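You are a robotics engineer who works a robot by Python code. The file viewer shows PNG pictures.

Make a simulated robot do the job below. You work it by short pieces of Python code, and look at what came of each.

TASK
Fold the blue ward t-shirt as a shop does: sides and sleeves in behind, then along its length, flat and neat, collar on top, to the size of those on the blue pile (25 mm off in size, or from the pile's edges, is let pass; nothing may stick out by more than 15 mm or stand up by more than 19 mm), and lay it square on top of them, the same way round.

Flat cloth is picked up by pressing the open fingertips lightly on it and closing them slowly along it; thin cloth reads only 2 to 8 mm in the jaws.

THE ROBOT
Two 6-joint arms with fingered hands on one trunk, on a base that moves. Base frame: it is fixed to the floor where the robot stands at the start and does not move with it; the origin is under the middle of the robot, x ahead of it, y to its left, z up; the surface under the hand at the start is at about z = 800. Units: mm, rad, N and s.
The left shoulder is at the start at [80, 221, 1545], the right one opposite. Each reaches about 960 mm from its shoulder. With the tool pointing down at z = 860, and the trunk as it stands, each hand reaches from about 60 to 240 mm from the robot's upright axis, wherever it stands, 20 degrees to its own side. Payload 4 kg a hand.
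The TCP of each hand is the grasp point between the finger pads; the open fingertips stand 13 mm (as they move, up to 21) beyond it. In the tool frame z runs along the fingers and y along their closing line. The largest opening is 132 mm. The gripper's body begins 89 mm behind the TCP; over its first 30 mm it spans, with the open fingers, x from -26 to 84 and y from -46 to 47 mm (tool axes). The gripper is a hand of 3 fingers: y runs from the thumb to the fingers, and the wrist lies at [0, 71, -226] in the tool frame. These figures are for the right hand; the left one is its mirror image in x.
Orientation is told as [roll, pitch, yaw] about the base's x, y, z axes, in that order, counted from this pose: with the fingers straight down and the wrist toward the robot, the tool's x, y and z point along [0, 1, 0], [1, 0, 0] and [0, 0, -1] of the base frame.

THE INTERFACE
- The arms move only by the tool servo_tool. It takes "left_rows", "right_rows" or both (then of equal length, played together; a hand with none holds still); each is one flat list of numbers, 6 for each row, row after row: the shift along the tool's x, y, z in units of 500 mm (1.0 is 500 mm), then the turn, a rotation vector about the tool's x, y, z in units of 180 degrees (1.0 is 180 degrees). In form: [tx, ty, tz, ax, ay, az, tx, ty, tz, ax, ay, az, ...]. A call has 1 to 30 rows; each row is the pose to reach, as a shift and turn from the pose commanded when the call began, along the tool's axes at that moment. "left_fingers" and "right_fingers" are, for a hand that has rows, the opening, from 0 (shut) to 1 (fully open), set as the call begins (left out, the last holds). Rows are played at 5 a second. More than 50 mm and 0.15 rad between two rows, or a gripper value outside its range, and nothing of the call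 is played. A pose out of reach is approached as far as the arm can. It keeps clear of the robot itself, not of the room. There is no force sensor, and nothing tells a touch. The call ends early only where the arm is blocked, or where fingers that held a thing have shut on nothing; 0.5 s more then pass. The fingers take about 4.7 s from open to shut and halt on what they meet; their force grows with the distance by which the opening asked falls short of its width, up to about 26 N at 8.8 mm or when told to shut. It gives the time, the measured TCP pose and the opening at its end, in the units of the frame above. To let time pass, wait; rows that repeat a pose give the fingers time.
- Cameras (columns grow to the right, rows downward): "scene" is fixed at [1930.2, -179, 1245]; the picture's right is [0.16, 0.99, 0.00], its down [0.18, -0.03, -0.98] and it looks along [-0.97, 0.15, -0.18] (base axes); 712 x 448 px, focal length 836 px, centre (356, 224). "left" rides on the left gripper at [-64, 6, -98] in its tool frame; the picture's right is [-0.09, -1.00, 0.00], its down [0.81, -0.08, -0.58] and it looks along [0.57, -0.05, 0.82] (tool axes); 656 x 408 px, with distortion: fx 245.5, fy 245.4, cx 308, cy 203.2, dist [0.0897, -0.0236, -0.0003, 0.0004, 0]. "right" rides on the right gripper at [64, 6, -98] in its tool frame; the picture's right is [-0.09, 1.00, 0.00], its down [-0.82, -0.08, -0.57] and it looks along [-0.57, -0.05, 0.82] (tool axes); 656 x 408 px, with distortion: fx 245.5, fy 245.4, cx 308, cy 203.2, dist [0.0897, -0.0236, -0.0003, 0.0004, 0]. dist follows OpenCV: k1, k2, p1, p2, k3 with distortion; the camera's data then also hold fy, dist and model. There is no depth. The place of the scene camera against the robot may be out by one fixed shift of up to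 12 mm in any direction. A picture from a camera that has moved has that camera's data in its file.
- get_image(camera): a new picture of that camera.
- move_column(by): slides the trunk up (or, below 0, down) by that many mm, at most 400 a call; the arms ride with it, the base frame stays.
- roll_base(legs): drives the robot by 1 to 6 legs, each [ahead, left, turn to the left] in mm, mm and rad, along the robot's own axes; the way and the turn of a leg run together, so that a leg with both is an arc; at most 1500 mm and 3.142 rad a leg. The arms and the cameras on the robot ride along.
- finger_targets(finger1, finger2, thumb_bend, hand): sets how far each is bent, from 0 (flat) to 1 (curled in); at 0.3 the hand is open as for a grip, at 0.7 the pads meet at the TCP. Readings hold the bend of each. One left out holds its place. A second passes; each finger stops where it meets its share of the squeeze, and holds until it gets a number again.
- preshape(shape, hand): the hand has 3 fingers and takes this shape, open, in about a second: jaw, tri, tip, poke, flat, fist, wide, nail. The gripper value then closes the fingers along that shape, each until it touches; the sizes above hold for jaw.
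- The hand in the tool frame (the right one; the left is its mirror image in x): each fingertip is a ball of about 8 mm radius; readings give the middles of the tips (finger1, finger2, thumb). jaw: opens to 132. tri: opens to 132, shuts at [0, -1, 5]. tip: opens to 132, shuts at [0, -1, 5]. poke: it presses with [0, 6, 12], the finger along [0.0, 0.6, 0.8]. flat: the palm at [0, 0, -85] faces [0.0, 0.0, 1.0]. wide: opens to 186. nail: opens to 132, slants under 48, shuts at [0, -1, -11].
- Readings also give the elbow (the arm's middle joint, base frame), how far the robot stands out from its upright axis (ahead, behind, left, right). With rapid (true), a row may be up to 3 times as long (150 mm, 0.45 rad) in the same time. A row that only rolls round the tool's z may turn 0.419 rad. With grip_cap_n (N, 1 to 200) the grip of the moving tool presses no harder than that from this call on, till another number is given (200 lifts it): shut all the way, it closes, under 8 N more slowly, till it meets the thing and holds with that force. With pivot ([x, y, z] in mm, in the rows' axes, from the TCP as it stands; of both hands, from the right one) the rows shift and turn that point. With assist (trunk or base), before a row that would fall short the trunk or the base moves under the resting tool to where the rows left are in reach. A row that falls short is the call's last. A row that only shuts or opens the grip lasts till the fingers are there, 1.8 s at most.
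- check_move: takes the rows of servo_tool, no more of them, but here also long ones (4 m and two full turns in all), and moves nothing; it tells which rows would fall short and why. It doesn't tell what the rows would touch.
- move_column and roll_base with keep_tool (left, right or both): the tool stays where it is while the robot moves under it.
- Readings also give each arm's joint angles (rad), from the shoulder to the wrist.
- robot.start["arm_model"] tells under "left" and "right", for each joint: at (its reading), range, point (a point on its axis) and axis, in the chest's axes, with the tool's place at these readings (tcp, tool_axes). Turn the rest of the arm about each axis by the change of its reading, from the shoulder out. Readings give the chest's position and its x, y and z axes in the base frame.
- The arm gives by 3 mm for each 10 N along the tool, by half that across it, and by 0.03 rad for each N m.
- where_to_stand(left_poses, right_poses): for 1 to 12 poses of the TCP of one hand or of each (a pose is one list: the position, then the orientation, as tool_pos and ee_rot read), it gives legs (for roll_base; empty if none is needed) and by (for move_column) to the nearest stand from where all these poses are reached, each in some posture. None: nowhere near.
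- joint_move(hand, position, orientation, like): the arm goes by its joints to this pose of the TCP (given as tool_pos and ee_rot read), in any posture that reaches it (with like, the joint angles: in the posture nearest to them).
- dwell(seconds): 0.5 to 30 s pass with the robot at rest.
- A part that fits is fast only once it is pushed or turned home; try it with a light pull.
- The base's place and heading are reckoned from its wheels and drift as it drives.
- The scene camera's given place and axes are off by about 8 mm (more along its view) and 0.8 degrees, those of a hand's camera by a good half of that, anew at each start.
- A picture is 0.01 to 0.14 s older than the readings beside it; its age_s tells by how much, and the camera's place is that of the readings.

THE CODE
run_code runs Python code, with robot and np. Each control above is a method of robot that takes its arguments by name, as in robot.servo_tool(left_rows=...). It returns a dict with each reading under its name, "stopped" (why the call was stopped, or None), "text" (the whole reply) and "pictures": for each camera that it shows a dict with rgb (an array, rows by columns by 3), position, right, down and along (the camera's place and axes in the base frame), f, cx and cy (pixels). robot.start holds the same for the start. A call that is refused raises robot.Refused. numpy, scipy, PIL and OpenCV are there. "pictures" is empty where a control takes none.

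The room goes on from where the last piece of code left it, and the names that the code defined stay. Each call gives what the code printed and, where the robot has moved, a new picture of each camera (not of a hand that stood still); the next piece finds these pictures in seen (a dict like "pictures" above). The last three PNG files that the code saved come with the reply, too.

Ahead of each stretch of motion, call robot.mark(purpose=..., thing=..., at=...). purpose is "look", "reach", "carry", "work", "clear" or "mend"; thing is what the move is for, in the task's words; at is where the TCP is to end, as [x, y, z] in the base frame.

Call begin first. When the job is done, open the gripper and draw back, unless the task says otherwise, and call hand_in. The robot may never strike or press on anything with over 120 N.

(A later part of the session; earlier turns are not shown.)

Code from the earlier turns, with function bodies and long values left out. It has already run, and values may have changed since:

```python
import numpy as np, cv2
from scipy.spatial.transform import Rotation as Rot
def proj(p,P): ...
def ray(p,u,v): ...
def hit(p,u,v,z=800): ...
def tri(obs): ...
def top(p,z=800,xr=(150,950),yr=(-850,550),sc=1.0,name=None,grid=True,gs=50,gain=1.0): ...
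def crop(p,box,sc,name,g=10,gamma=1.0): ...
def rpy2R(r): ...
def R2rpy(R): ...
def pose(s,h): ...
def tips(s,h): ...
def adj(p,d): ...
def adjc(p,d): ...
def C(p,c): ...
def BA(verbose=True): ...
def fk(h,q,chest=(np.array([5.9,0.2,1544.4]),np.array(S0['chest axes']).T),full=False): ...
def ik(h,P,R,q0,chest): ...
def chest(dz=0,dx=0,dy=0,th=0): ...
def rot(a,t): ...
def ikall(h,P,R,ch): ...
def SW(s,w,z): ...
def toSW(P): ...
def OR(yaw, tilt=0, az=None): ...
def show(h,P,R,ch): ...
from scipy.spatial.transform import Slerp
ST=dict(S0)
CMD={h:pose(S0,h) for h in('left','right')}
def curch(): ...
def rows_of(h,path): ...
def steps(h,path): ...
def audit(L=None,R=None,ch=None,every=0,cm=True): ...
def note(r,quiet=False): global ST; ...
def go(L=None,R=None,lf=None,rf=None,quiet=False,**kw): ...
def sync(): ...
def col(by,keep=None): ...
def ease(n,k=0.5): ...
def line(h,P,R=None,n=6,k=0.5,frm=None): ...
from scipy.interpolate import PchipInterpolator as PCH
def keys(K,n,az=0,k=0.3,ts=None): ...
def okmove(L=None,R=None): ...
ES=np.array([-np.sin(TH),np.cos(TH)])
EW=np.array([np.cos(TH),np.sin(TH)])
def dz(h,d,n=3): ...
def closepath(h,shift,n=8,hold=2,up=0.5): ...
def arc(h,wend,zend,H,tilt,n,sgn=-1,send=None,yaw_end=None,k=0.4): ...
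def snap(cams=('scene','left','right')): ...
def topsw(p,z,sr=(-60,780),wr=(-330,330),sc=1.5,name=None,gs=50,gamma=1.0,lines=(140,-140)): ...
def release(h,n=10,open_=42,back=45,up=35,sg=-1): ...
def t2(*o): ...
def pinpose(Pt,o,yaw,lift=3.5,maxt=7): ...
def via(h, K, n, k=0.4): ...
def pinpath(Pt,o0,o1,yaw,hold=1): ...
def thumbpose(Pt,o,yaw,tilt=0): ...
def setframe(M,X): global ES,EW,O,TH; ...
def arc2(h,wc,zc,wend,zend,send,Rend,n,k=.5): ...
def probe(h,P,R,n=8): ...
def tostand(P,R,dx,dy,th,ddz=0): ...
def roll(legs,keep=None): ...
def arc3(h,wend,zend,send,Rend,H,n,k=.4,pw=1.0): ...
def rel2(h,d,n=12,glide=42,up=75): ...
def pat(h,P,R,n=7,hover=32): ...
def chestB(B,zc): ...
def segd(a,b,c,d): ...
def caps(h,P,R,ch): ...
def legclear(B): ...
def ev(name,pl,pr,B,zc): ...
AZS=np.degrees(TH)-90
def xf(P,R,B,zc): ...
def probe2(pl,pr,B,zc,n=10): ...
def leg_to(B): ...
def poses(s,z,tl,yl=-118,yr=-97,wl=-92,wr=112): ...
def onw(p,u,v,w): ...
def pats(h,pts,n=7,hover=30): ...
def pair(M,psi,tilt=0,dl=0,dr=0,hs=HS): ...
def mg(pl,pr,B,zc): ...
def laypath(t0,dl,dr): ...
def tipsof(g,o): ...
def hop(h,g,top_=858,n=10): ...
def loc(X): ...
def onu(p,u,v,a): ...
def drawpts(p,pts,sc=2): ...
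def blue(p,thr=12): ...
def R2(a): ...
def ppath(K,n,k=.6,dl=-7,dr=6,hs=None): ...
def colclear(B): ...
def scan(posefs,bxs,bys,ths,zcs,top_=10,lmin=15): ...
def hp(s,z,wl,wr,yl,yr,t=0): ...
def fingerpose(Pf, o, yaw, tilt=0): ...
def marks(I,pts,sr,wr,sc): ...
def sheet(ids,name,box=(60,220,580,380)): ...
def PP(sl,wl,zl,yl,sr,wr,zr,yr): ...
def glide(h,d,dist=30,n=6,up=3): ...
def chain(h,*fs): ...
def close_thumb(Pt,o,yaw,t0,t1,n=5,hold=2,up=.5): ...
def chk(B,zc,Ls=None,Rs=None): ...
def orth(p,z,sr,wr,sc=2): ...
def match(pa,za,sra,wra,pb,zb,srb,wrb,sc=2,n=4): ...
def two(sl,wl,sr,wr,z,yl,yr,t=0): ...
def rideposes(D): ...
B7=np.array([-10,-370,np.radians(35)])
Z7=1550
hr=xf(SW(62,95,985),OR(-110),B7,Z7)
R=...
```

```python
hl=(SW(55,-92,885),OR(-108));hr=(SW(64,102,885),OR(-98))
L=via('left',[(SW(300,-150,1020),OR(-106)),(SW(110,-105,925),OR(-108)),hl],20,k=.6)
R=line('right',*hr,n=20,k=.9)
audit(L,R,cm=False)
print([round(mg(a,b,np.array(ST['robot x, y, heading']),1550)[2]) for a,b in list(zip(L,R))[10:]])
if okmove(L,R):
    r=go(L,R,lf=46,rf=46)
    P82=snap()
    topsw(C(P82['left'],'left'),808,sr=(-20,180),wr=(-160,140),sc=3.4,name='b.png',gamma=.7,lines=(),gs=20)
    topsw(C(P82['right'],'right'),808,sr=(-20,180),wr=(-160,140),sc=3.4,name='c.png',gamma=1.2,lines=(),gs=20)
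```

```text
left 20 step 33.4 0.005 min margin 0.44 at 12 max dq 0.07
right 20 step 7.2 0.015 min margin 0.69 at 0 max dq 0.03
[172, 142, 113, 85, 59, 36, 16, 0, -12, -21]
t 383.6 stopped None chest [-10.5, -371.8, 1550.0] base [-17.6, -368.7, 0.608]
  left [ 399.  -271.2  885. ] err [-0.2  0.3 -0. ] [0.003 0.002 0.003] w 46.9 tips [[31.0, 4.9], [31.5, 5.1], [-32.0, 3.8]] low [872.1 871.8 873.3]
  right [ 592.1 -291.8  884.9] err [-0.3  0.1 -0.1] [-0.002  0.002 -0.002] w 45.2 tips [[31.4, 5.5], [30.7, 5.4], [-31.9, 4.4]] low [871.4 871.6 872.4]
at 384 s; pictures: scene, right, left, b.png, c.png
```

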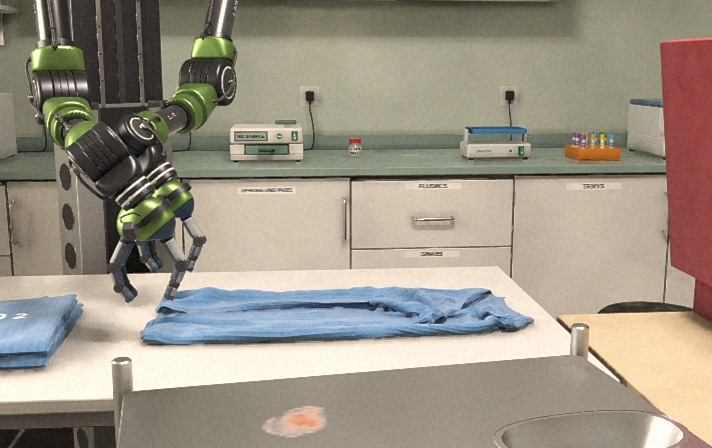

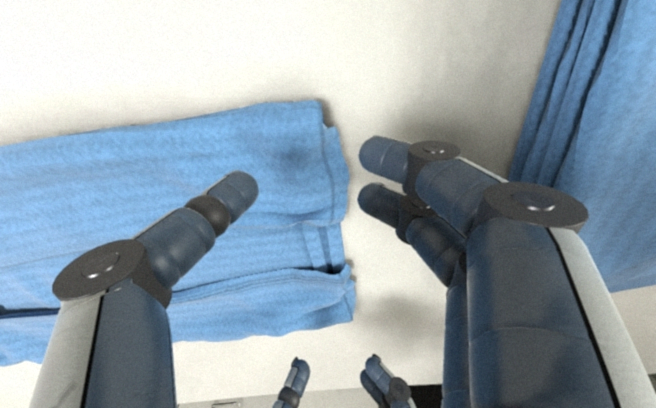

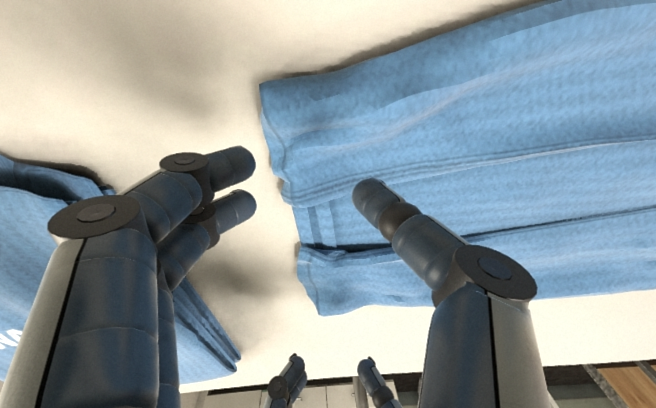

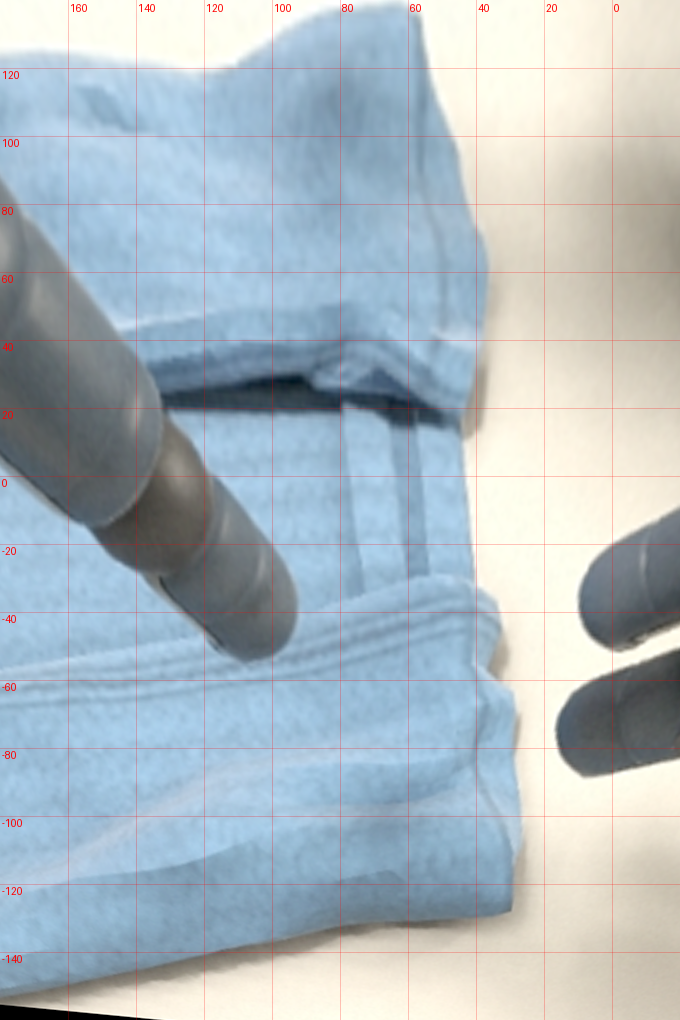

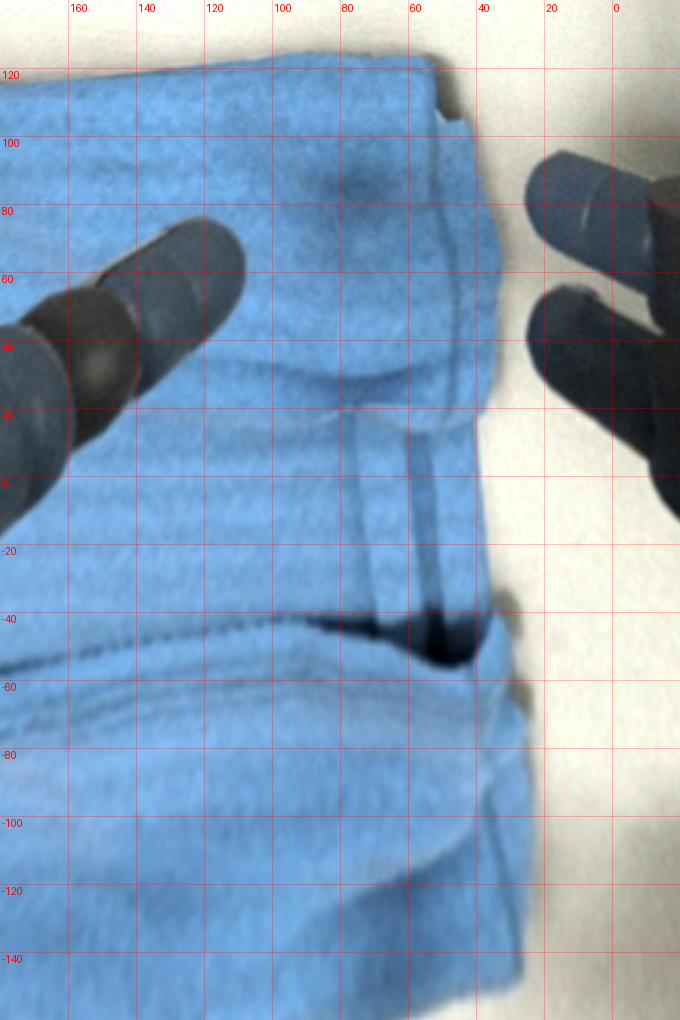

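```python
gL=thumbpose(SW(70,-98,812.3),40,-110,-1.5);gR=thumbpose(SW(84,101,812.3),40,-97,-1.5)
print(tipsof(gL,40),tipsof(gR,40),mg(gL,gR,np.array(ST['robot x, y, heading']),1550))
L=line('left',*gL,n=6,k=.8);R=line('right',*gR,n=6,k=.8)
if okmove(L,R):
    robot.mark(purpose='reach',thing='blue t-shirt hem corners',at=gR[0].tolist())
    r=go(L,R,lf=40,rf=40)
    r=go(closepath('left',-20,n=7,hold=1),closepath('right',-20,n=7,hold=1),lf=0,rf=0)
    P83=snap()
```

```text
[([11.8, -97.4], np.float64(801.8)), ([16.5, -120.9], np.float64(801.8)), ([70.0, -98.0], np.float64(804.3))] [([27.4, 114.7], np.float64(801.8)), ([26.7, 90.7], np.float64(801.8)), ([84.0, 101.0], np.float64(804.3))] (np.float64(0.6261638513321538), np.float64(0.9665964472268322), np.float64(-1.3448249440029372))
t 385.5 stopped None chest [-11.1, -371.9, 1550.1] base [-17.6, -368.7, 0.608]
  left [ 385.5 -282.8  816.3] err [-0.1  0.4  0.6] [-0.002 -0.004  0.002] w 40.6 tips [[27.9, 4.6], [27.9, 4.3], [-28.7, 3.6]] low [802.9 803.3 805.4]
  right [ 591.2 -299.9  817.3] err [0.3 1.  1.6] [ 0.004 -0.    -0.003] w 40.7 tips [[27.7, 4.4], [27.3, 4.5], [-28.4, 4.3]] low [804.1 804.  805.9]
t 387.7 stopped None chest [-11.8, -372.2, 1550.1] base [-17.6, -368.7, 0.608]
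  left [ 392.3 -265.1  817.6] err [-0.2 -0.7  1.4] [-0.003 -0.002  0.002] w 1.3 tips [[8.8, 5.9], [6.1, 5.9], [-13.8, 5.5]] low [803.5 803.6 804.4]
  right [ 593.7 -280.2  819.1] err [0.4 0.8 2.9] [ 0.004 -0.002 -0.003] w 0.0 tips [[9.2, 6.8], [8.1, 6.7], [-9.4, 5.5]] low [804.1 804.1 805.9]
at 390 s; pictures: scene, right, left
```

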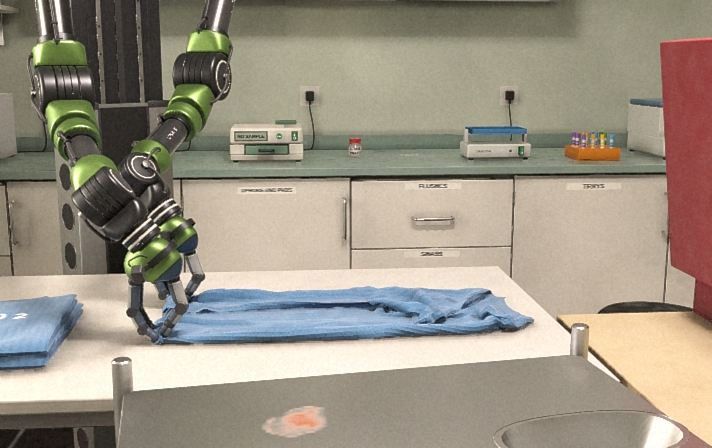

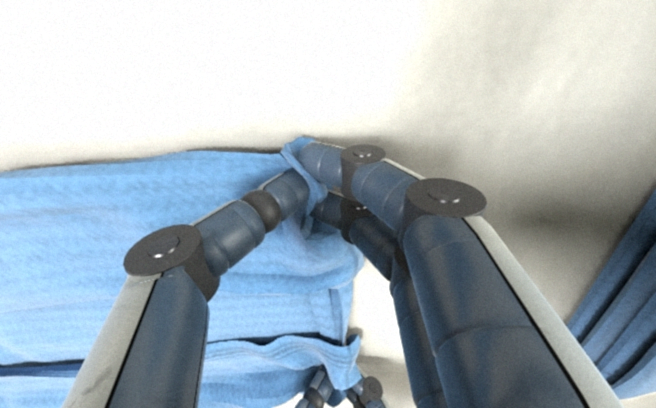

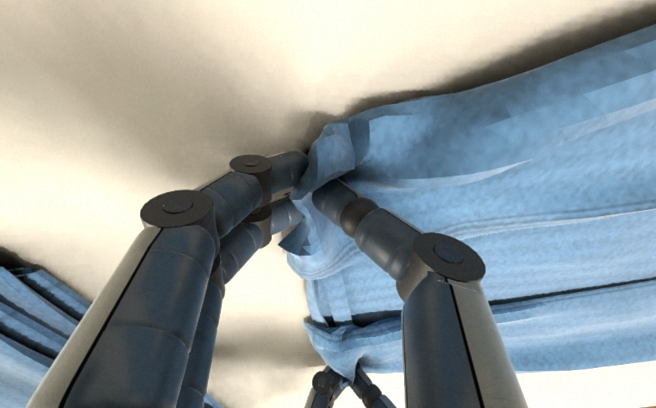

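```python
print(toSW(CMD['left'][0]),toSW(CMD['right'][0]))
def pairpath(K,n,k=.5):
    # K: list of ((Pl,Rl),(Pr,Rr)); same timing for both hands
    P=np.array([(CMD['left'][0]+CMD['right'][0])/2]+[(a[0]+b[0])/2 for a,b in K],float)
    ang=[0]+[Rot.from_matrix((K[i-1][0][1] if i else CMD['left'][1]).T@K[i][0][1]).magnitude() for i in range(len(K))]
    d=np.maximum(np.linalg.norm(np.diff(P,axis=0),axis=1),np.array(ang[1:])*250)+1e-3;u=np.concatenate([[0],np.cumsum(d)])/d.sum();u[-1]=1;out=[]
    for i,h in enumerate(('left','right')):
        Q=[CMD[h]]+[pp[i] for pp in K];f=PCH(u,np.array([q[0] for q in Q]));sl=Slerp(u,Rot.from_matrix([q[1] for q in Q]))
        out.append([(f(t),sl(min(t,1)).as_matrix()) for t in ease(n,k)])
    return out
L,R=pairpath([two(66,-101,83,100,865,-110,-98),two(88,-105,109,97,925,-111,-99),two(118,-109,141,93,968,-112,-100)],11,k=.6)
audit(L,R,cm=False)
if okmove(L,R):
    robot.mark(purpose='work',thing='blue t-shirt: fold the hem up to the shoulders',at=SW(640,28,822).tolist())
    r=go(L,R)
    P84=snap()
    crop(P84['scene'],(60,170,600,400),3,'a.png',g=0)
```

```text
[ 61.07  -99.787] [ 74.897 101.267]
left 11 step 19.8 0.008 min margin 0.41 at 10 max dq 0.10
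right 11 step 20.2 0.010 min margin 0.75 at 10 max dq 0.07
t 396.0 stopped None chest [-10.4, -371.1, 1550.0] base [-17.6, -368.7, 0.608]
  left [ 391.7 -206.1  968.2] err [-0.2  0.6  0.2] [ 0.     0.    -0.003] w 0.8 tips [[5.1, 5.7], [4.2, 5.1], [-10.2, 3.4]] low [954.5 955.1 956.8]
  right [ 594.5 -214.3  968.2] err [-0.6  0.1  0.2] [-0.002  0.003 -0.002] w 0.0 tips [[4.6, 5.0], [3.8, 6.1], [-6.7, 3.1]] low [955.2 954.1 957.1]
at 396 s; pictures: scene, right, left, a.png
```

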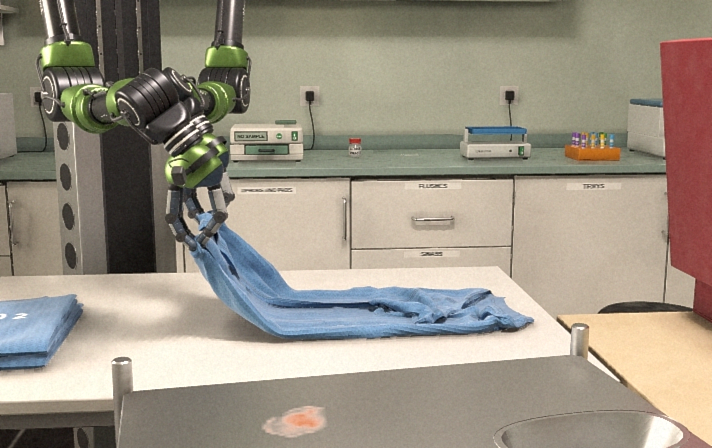

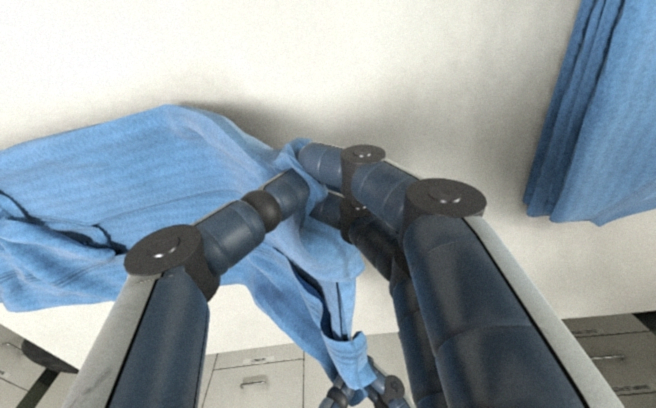

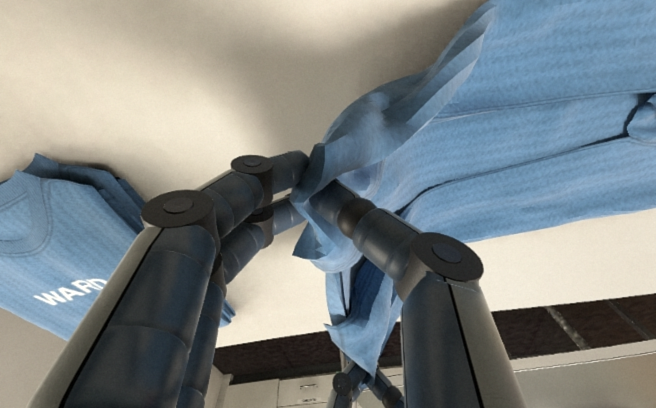

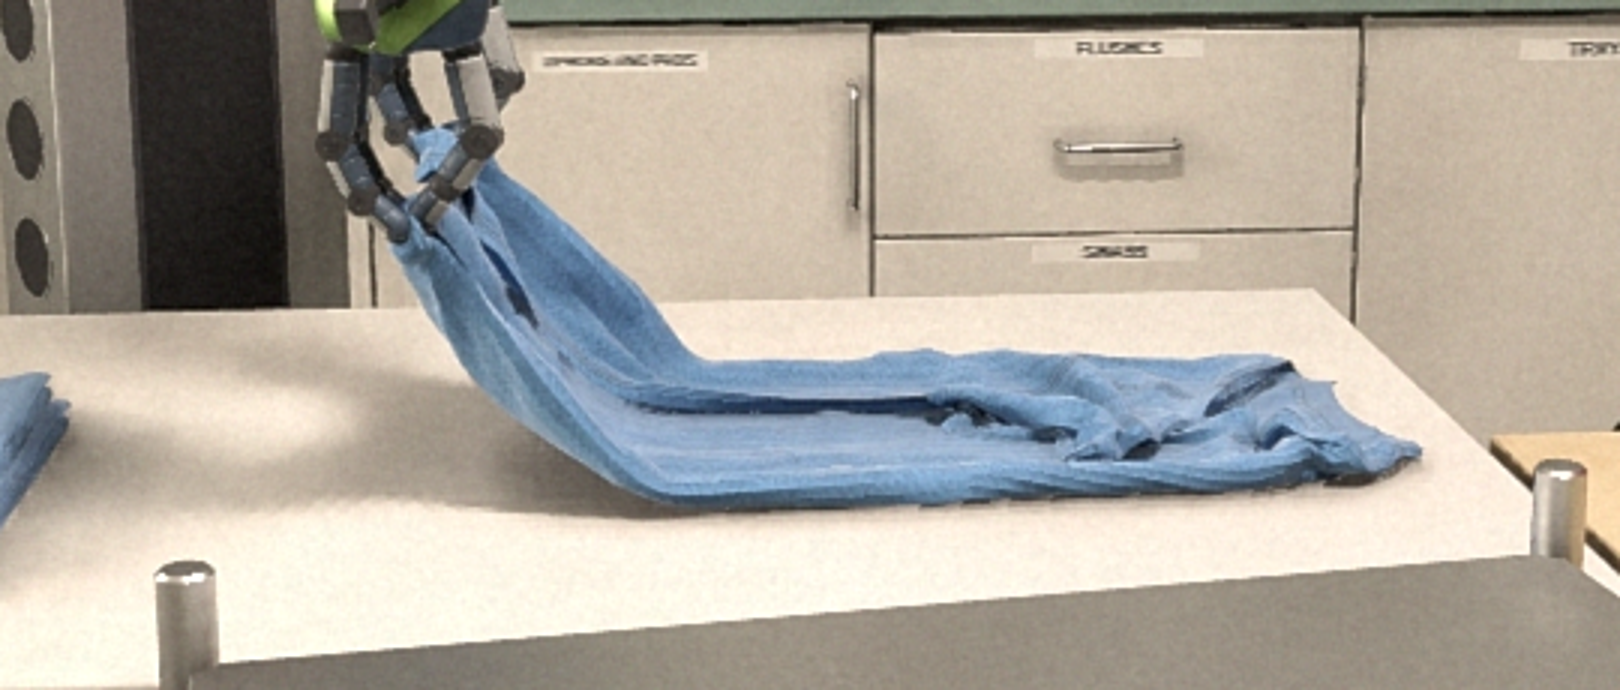

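```python
print(ST['robot x, y, heading'],ST['time'])
fin=[two(630,-172,652,28,822,-114,-102),two(645,-172,668,28,816,-114,-102,-8),two(560,-163,582,37,930,-114,-102)]
for B,zc in [((-8,35,35),1550),((5,45,35),1550),((15,40,35),1550),((10,45,30),1550),((10,45,35),1500)]:
    Bx=np.array([B[0],B[1],np.radians(B[2])]);m=np.array([mg(*p,Bx,zc) for p in fin]);print(B,zc,legclear(Bx),m.T.round(2).tolist())
```

```text
[-17.6, -368.7, 0.608] 396.0
(-8, 35, 35) 1550 [394.  70.] [[-9.0, -9.0, 0.56], [-9.0, -9.0, 0.79], [-99.0, -99.0, 15.22]]
(5, 45, 35) 1550 [399.  54.] [[0.9, 0.9, 0.54], [0.48, 0.36, 0.78], [53.14, 56.77, 14.72]]
(15, 40, 35) 1550 [391.  48.] [[0.9, 0.89, 0.54], [0.54, 0.44, 0.76], [53.85, 56.17, 18.21]]
(10, 45, 30) 1550 [407.  37.] [[-9.0, -9.0, 0.51], [-9.0, -9.0, 0.77], [-99.0, -99.0, 18.2]]
(10, 45, 35) 1500 [397.  49.] [[0.77, 0.78, 0.42], [0.82, 0.86, 0.7], [39.81, 38.47, 18.18]]
at 396 s; pictures: none, as the robot has not moved
```

```python
B8=np.array([10,38,0.608])
lg=leg_to(B8);print(lg)
r=roll([lg])
P85=snap()
print(toSW(CMD['left'][0]),toSW(CMD['right'][0]))
crop(P85['scene'],(160,150,600,380),3,'a.png',g=0)
topsw(C(P85['left'],'left'),810,sr=(250,740),wr=(-260,180),sc=2,name='b.png',gamma=.7,lines=(),gs=50)
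topsw(C(P85['right'],'right'),810,sr=(250,740),wr=(-260,180),sc=2,name='c.png',gamma=1.2,lines=(),gs=50)
```

```text
[254.97189111007697, 318.05028650160193, 0.0]
t 399.5 stopped None chest [26.3, 31.7, 1550.0] base [23.4, 26.8, 0.608]
  left [427.5 198.5 967.7] err [0. 0. 0.] [0. 0. 0.] w 0.8 tips [[5.1, 5.7], [4.2, 5.1], [-10.2, 3.4]] low [954.  954.6 956.3]
  right [630.8 191.7 967.7] err [0. 0. 0.] [0. 0. 0.] w 0.0 tips [[4.6, 5.0], [3.8, 6.1], [-6.7, 3.1]] low [954.7 953.7 956.6]
[ 523.925 -135.004] [547.886  66.994]
at 400 s; pictures: scene, right, left, a.png, b.png, c.png
```

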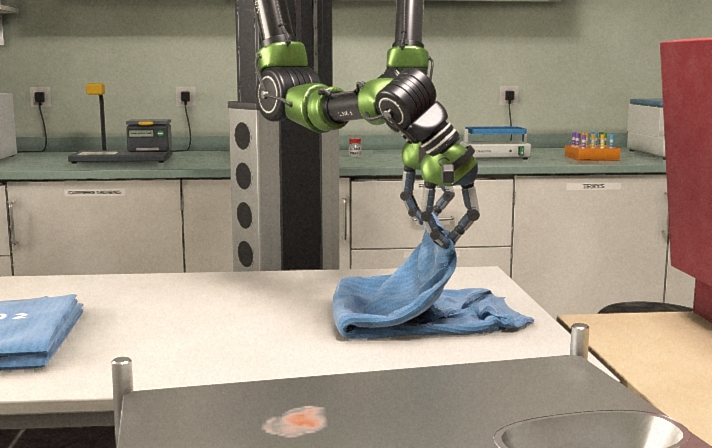

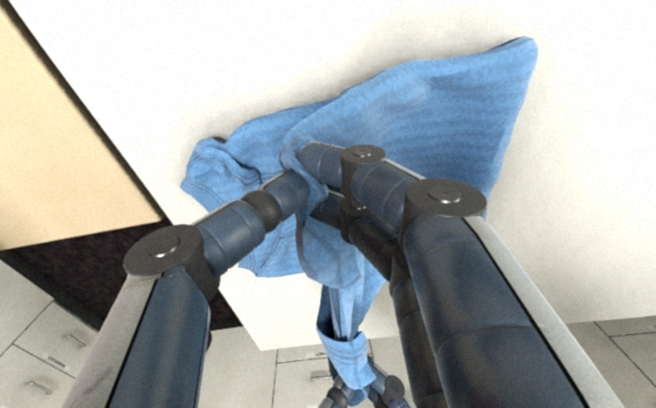

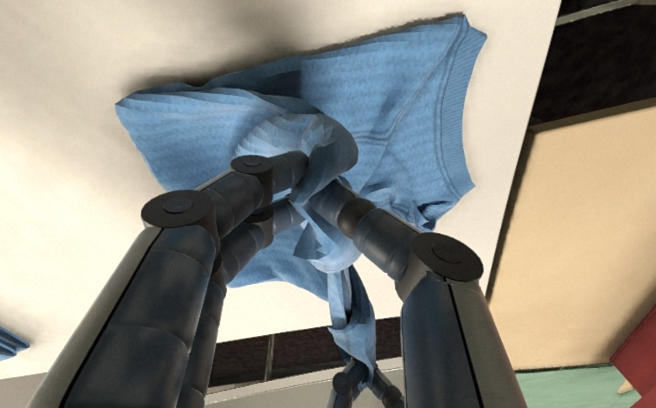

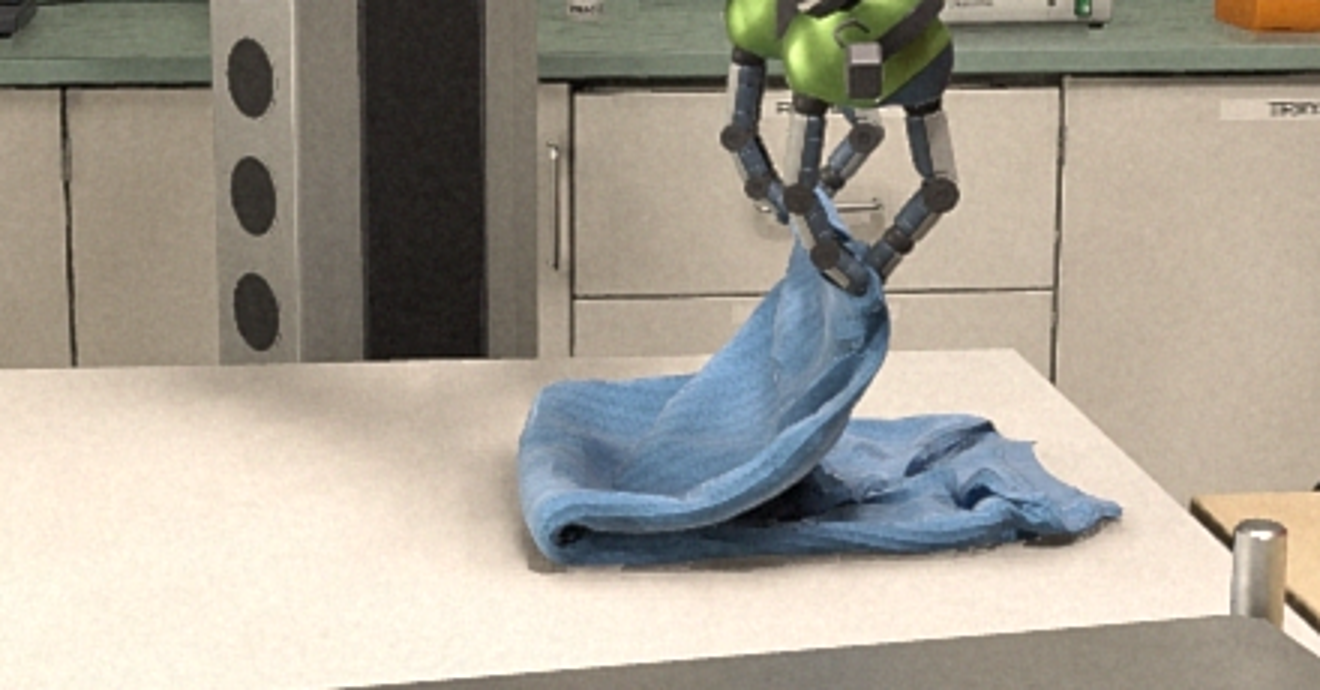

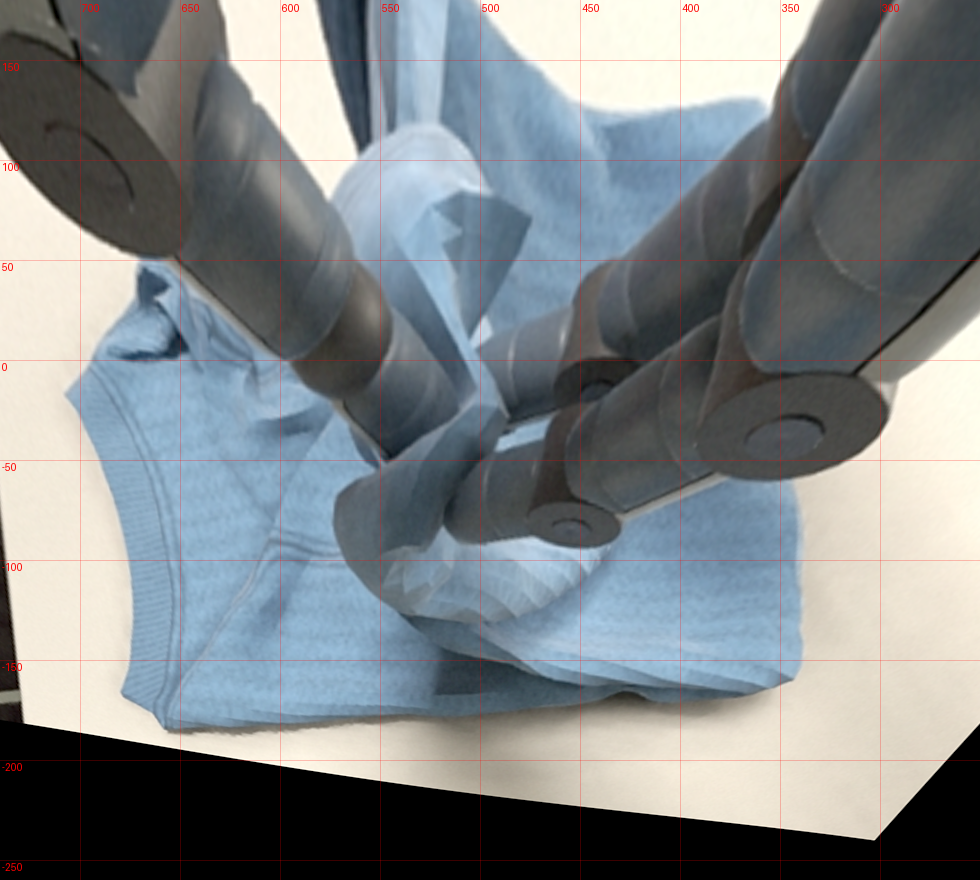

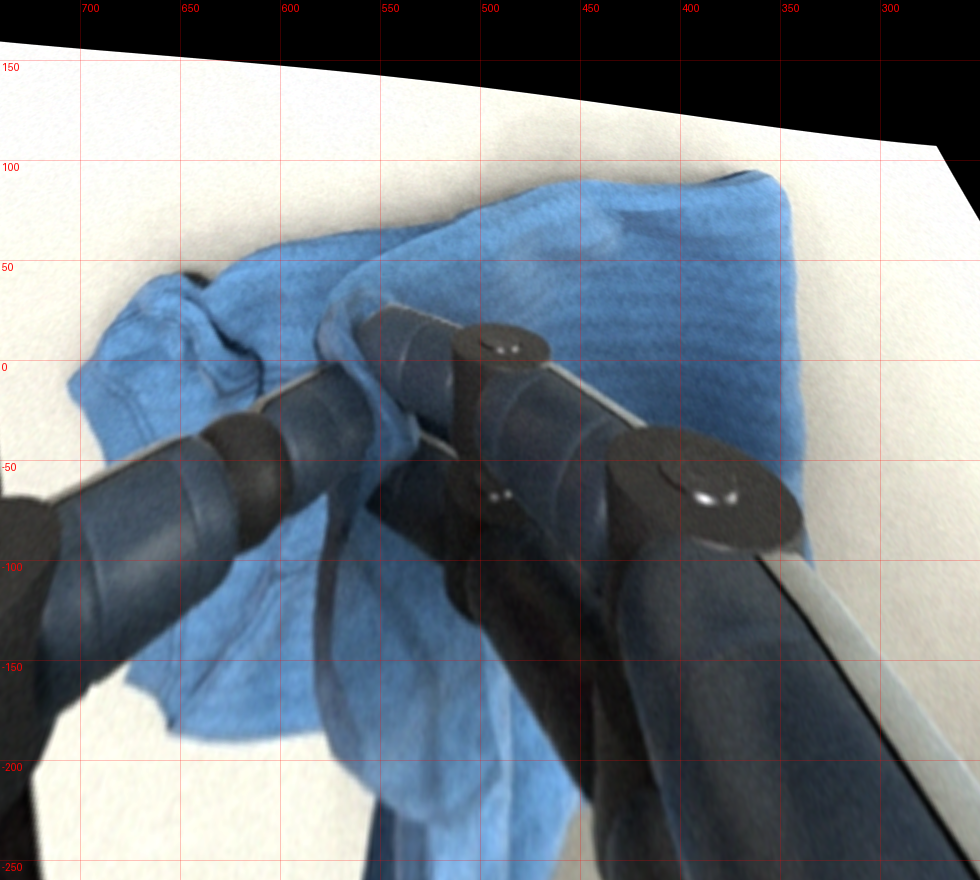

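```python
L,R=pairpath([two(552,-160,574,42,935,-112,-100),two(585,-172,604,30,880,-112,-101),two(603,-174,622,28,830,-112,-102)],12,k=.6)
audit(L,R,cm=False)
if okmove(L,R):
    r=go(L,R)
    P86=snap()
    crop(P86['scene'],(300,220,560,360),6,'a.png',g=0)
    topsw(C(P86['left'],'left'),815,sr=(300,740),wr=(-240,140),sc=2.4,name='b.png',gamma=.7,lines=(),gs=50)
    topsw(C(P86['right'],'right'),815,sr=(300,740),wr=(-240,140),sc=2.4,name='c.png',gamma=1.2,lines=(),gs=50)
```

```text
left 12 step 18.5 0.001 min margin 0.42 at 0 max dq 0.05
right 12 step 18.1 0.005 min margin 0.76 at 0 max dq 0.08
t 402.7 stopped None chest [25.0, 30.3, 1550.1] base [23.4, 26.8, 0.608]
  left [401.5 281.8 831.9] err [ 0.6 -0.8  1.9] [-0.001 -0.003  0.002] w 0.9 tips [[5.1, 5.7], [4.2, 5.1], [-10.2, 3.4]] low [818.2 818.8 820.5]
  right [602.9 270.3 831.7] err [-0.5 -0.6  1.7] [ 0.003 -0.003 -0.005] w 0.0 tips [[4.6, 5.0], [3.8, 6.1], [-6.7, 3.1]] low [818.7 817.6 820.6]
at 405 s; pictures: scene, right, left, a.png, b.png, c.png
```

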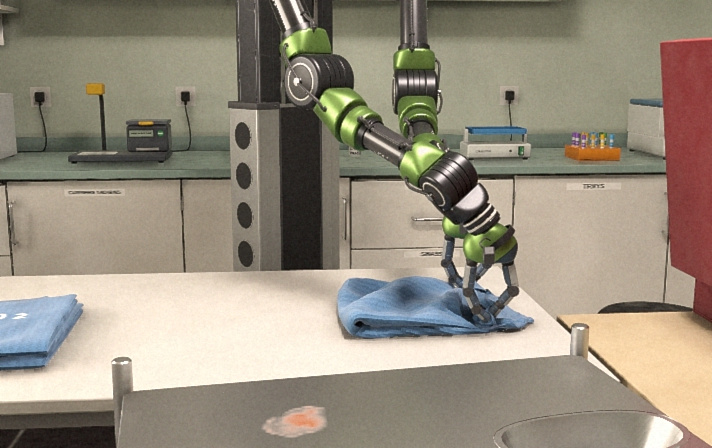

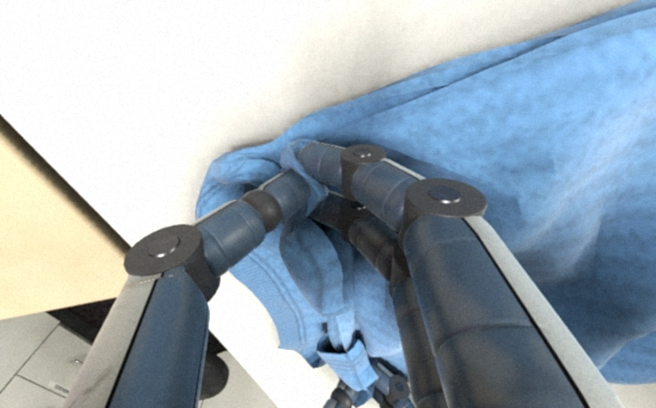

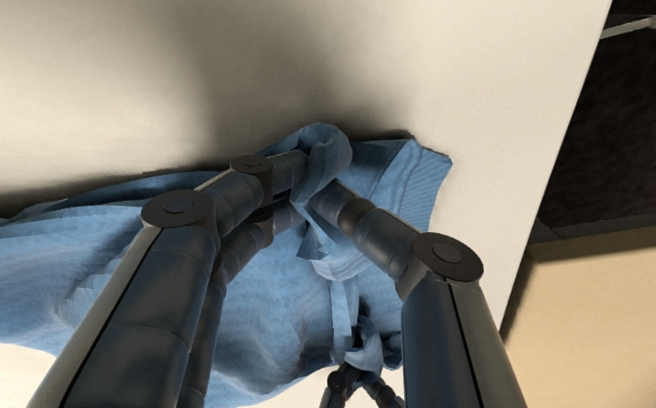

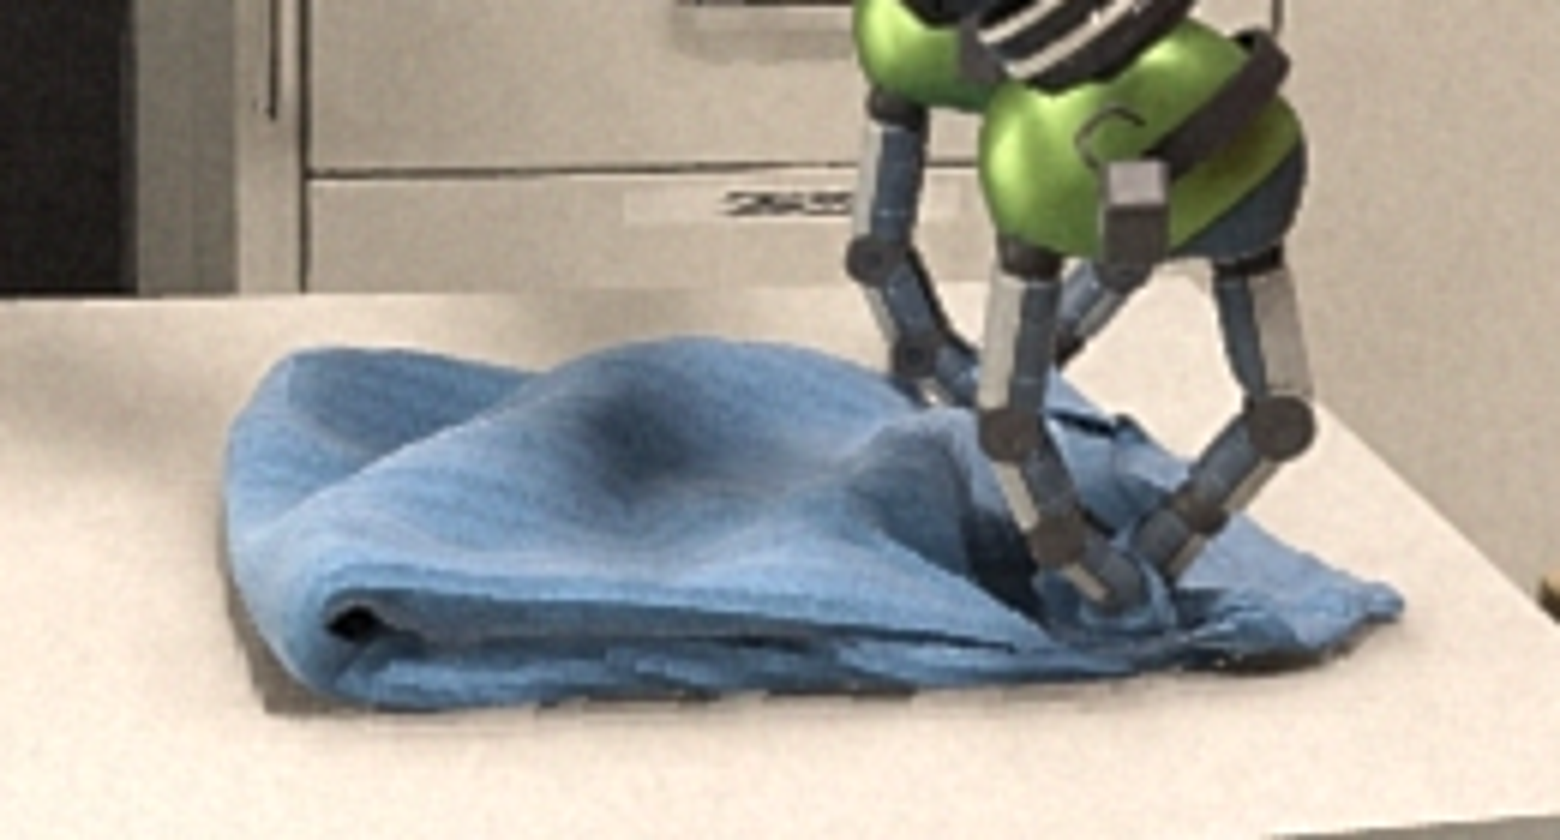

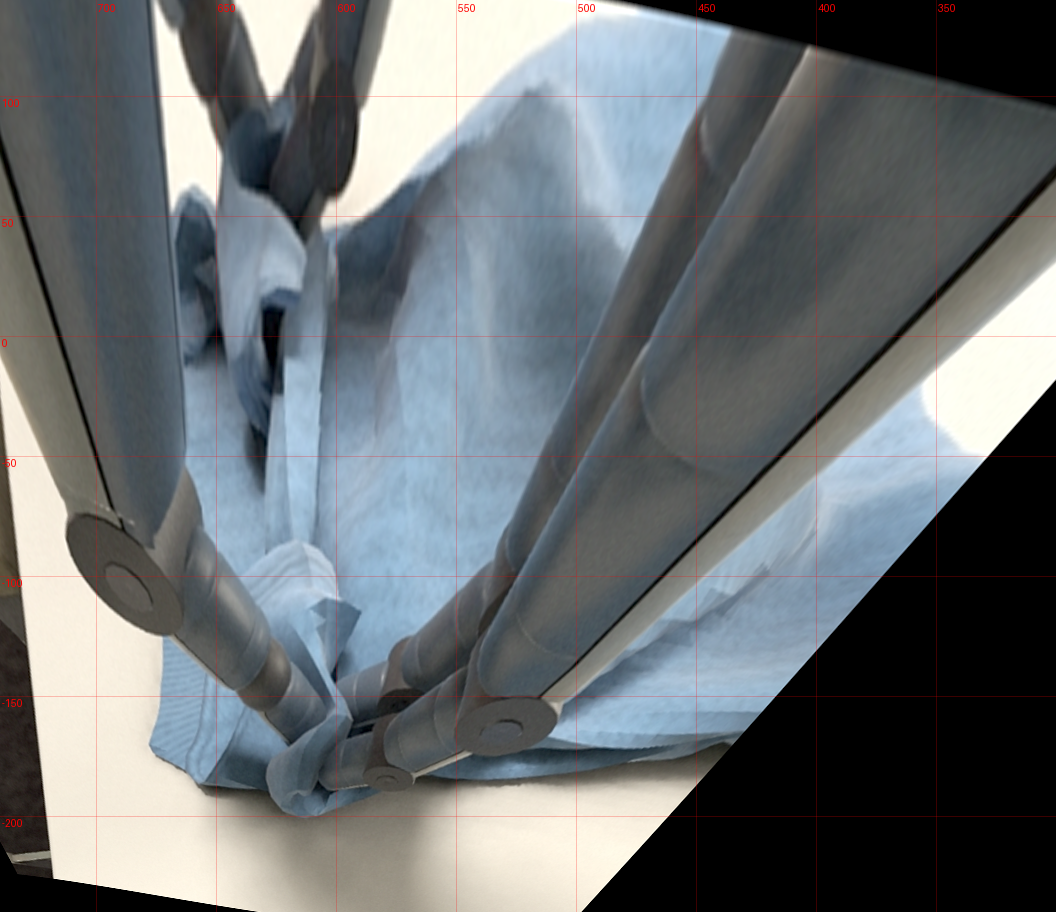

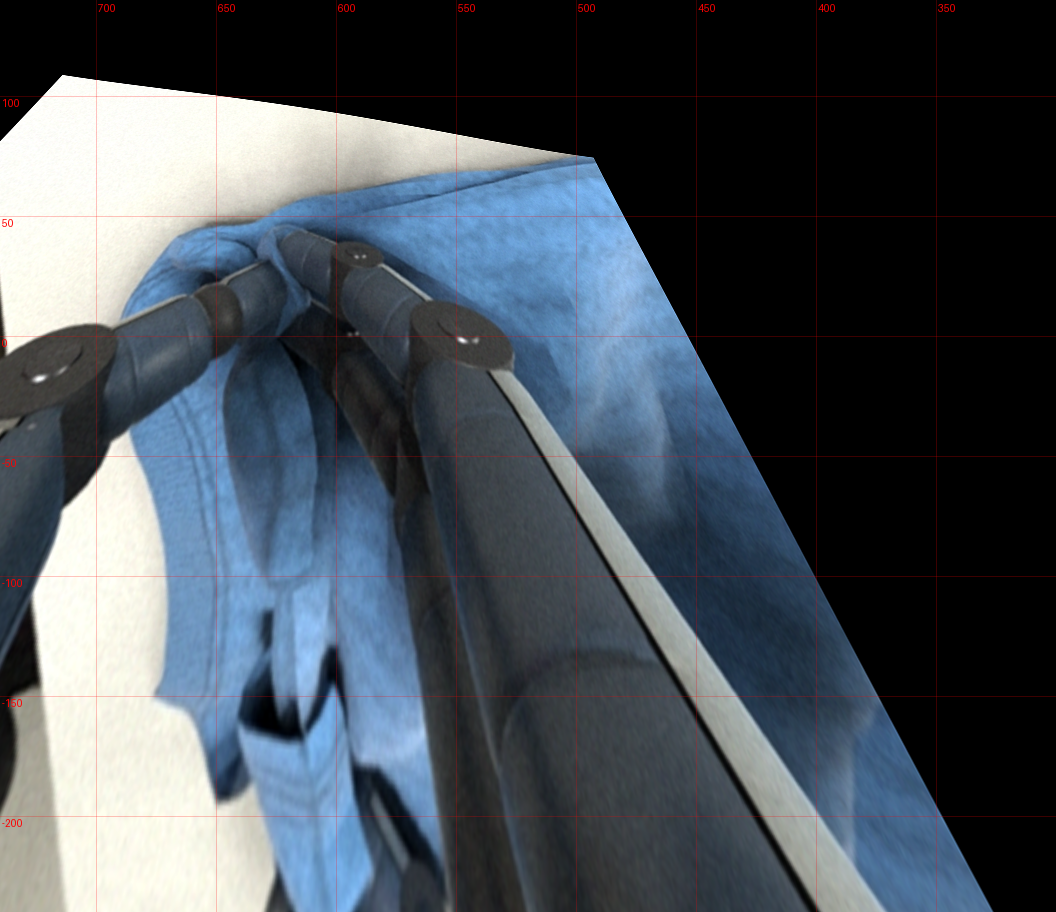

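```python
crop(P84['scene'],(170,220,350,350),8,'a.png',g=10)
crop(P85['scene'],(320,220,500,350),8,'b.png',g=10)
crop(P86['scene'],(320,260,540,350),7,'c.png',g=10)
print(proj(C(P84['scene'],'scene'),SW(141,93,963)),proj(C(P85['scene'],'scene'),SW(548,67,963)))
```

```text
[206.335 242.687] [455.153 238.97 ]
at 405 s; pictures: a.png, b.png, c.png
```

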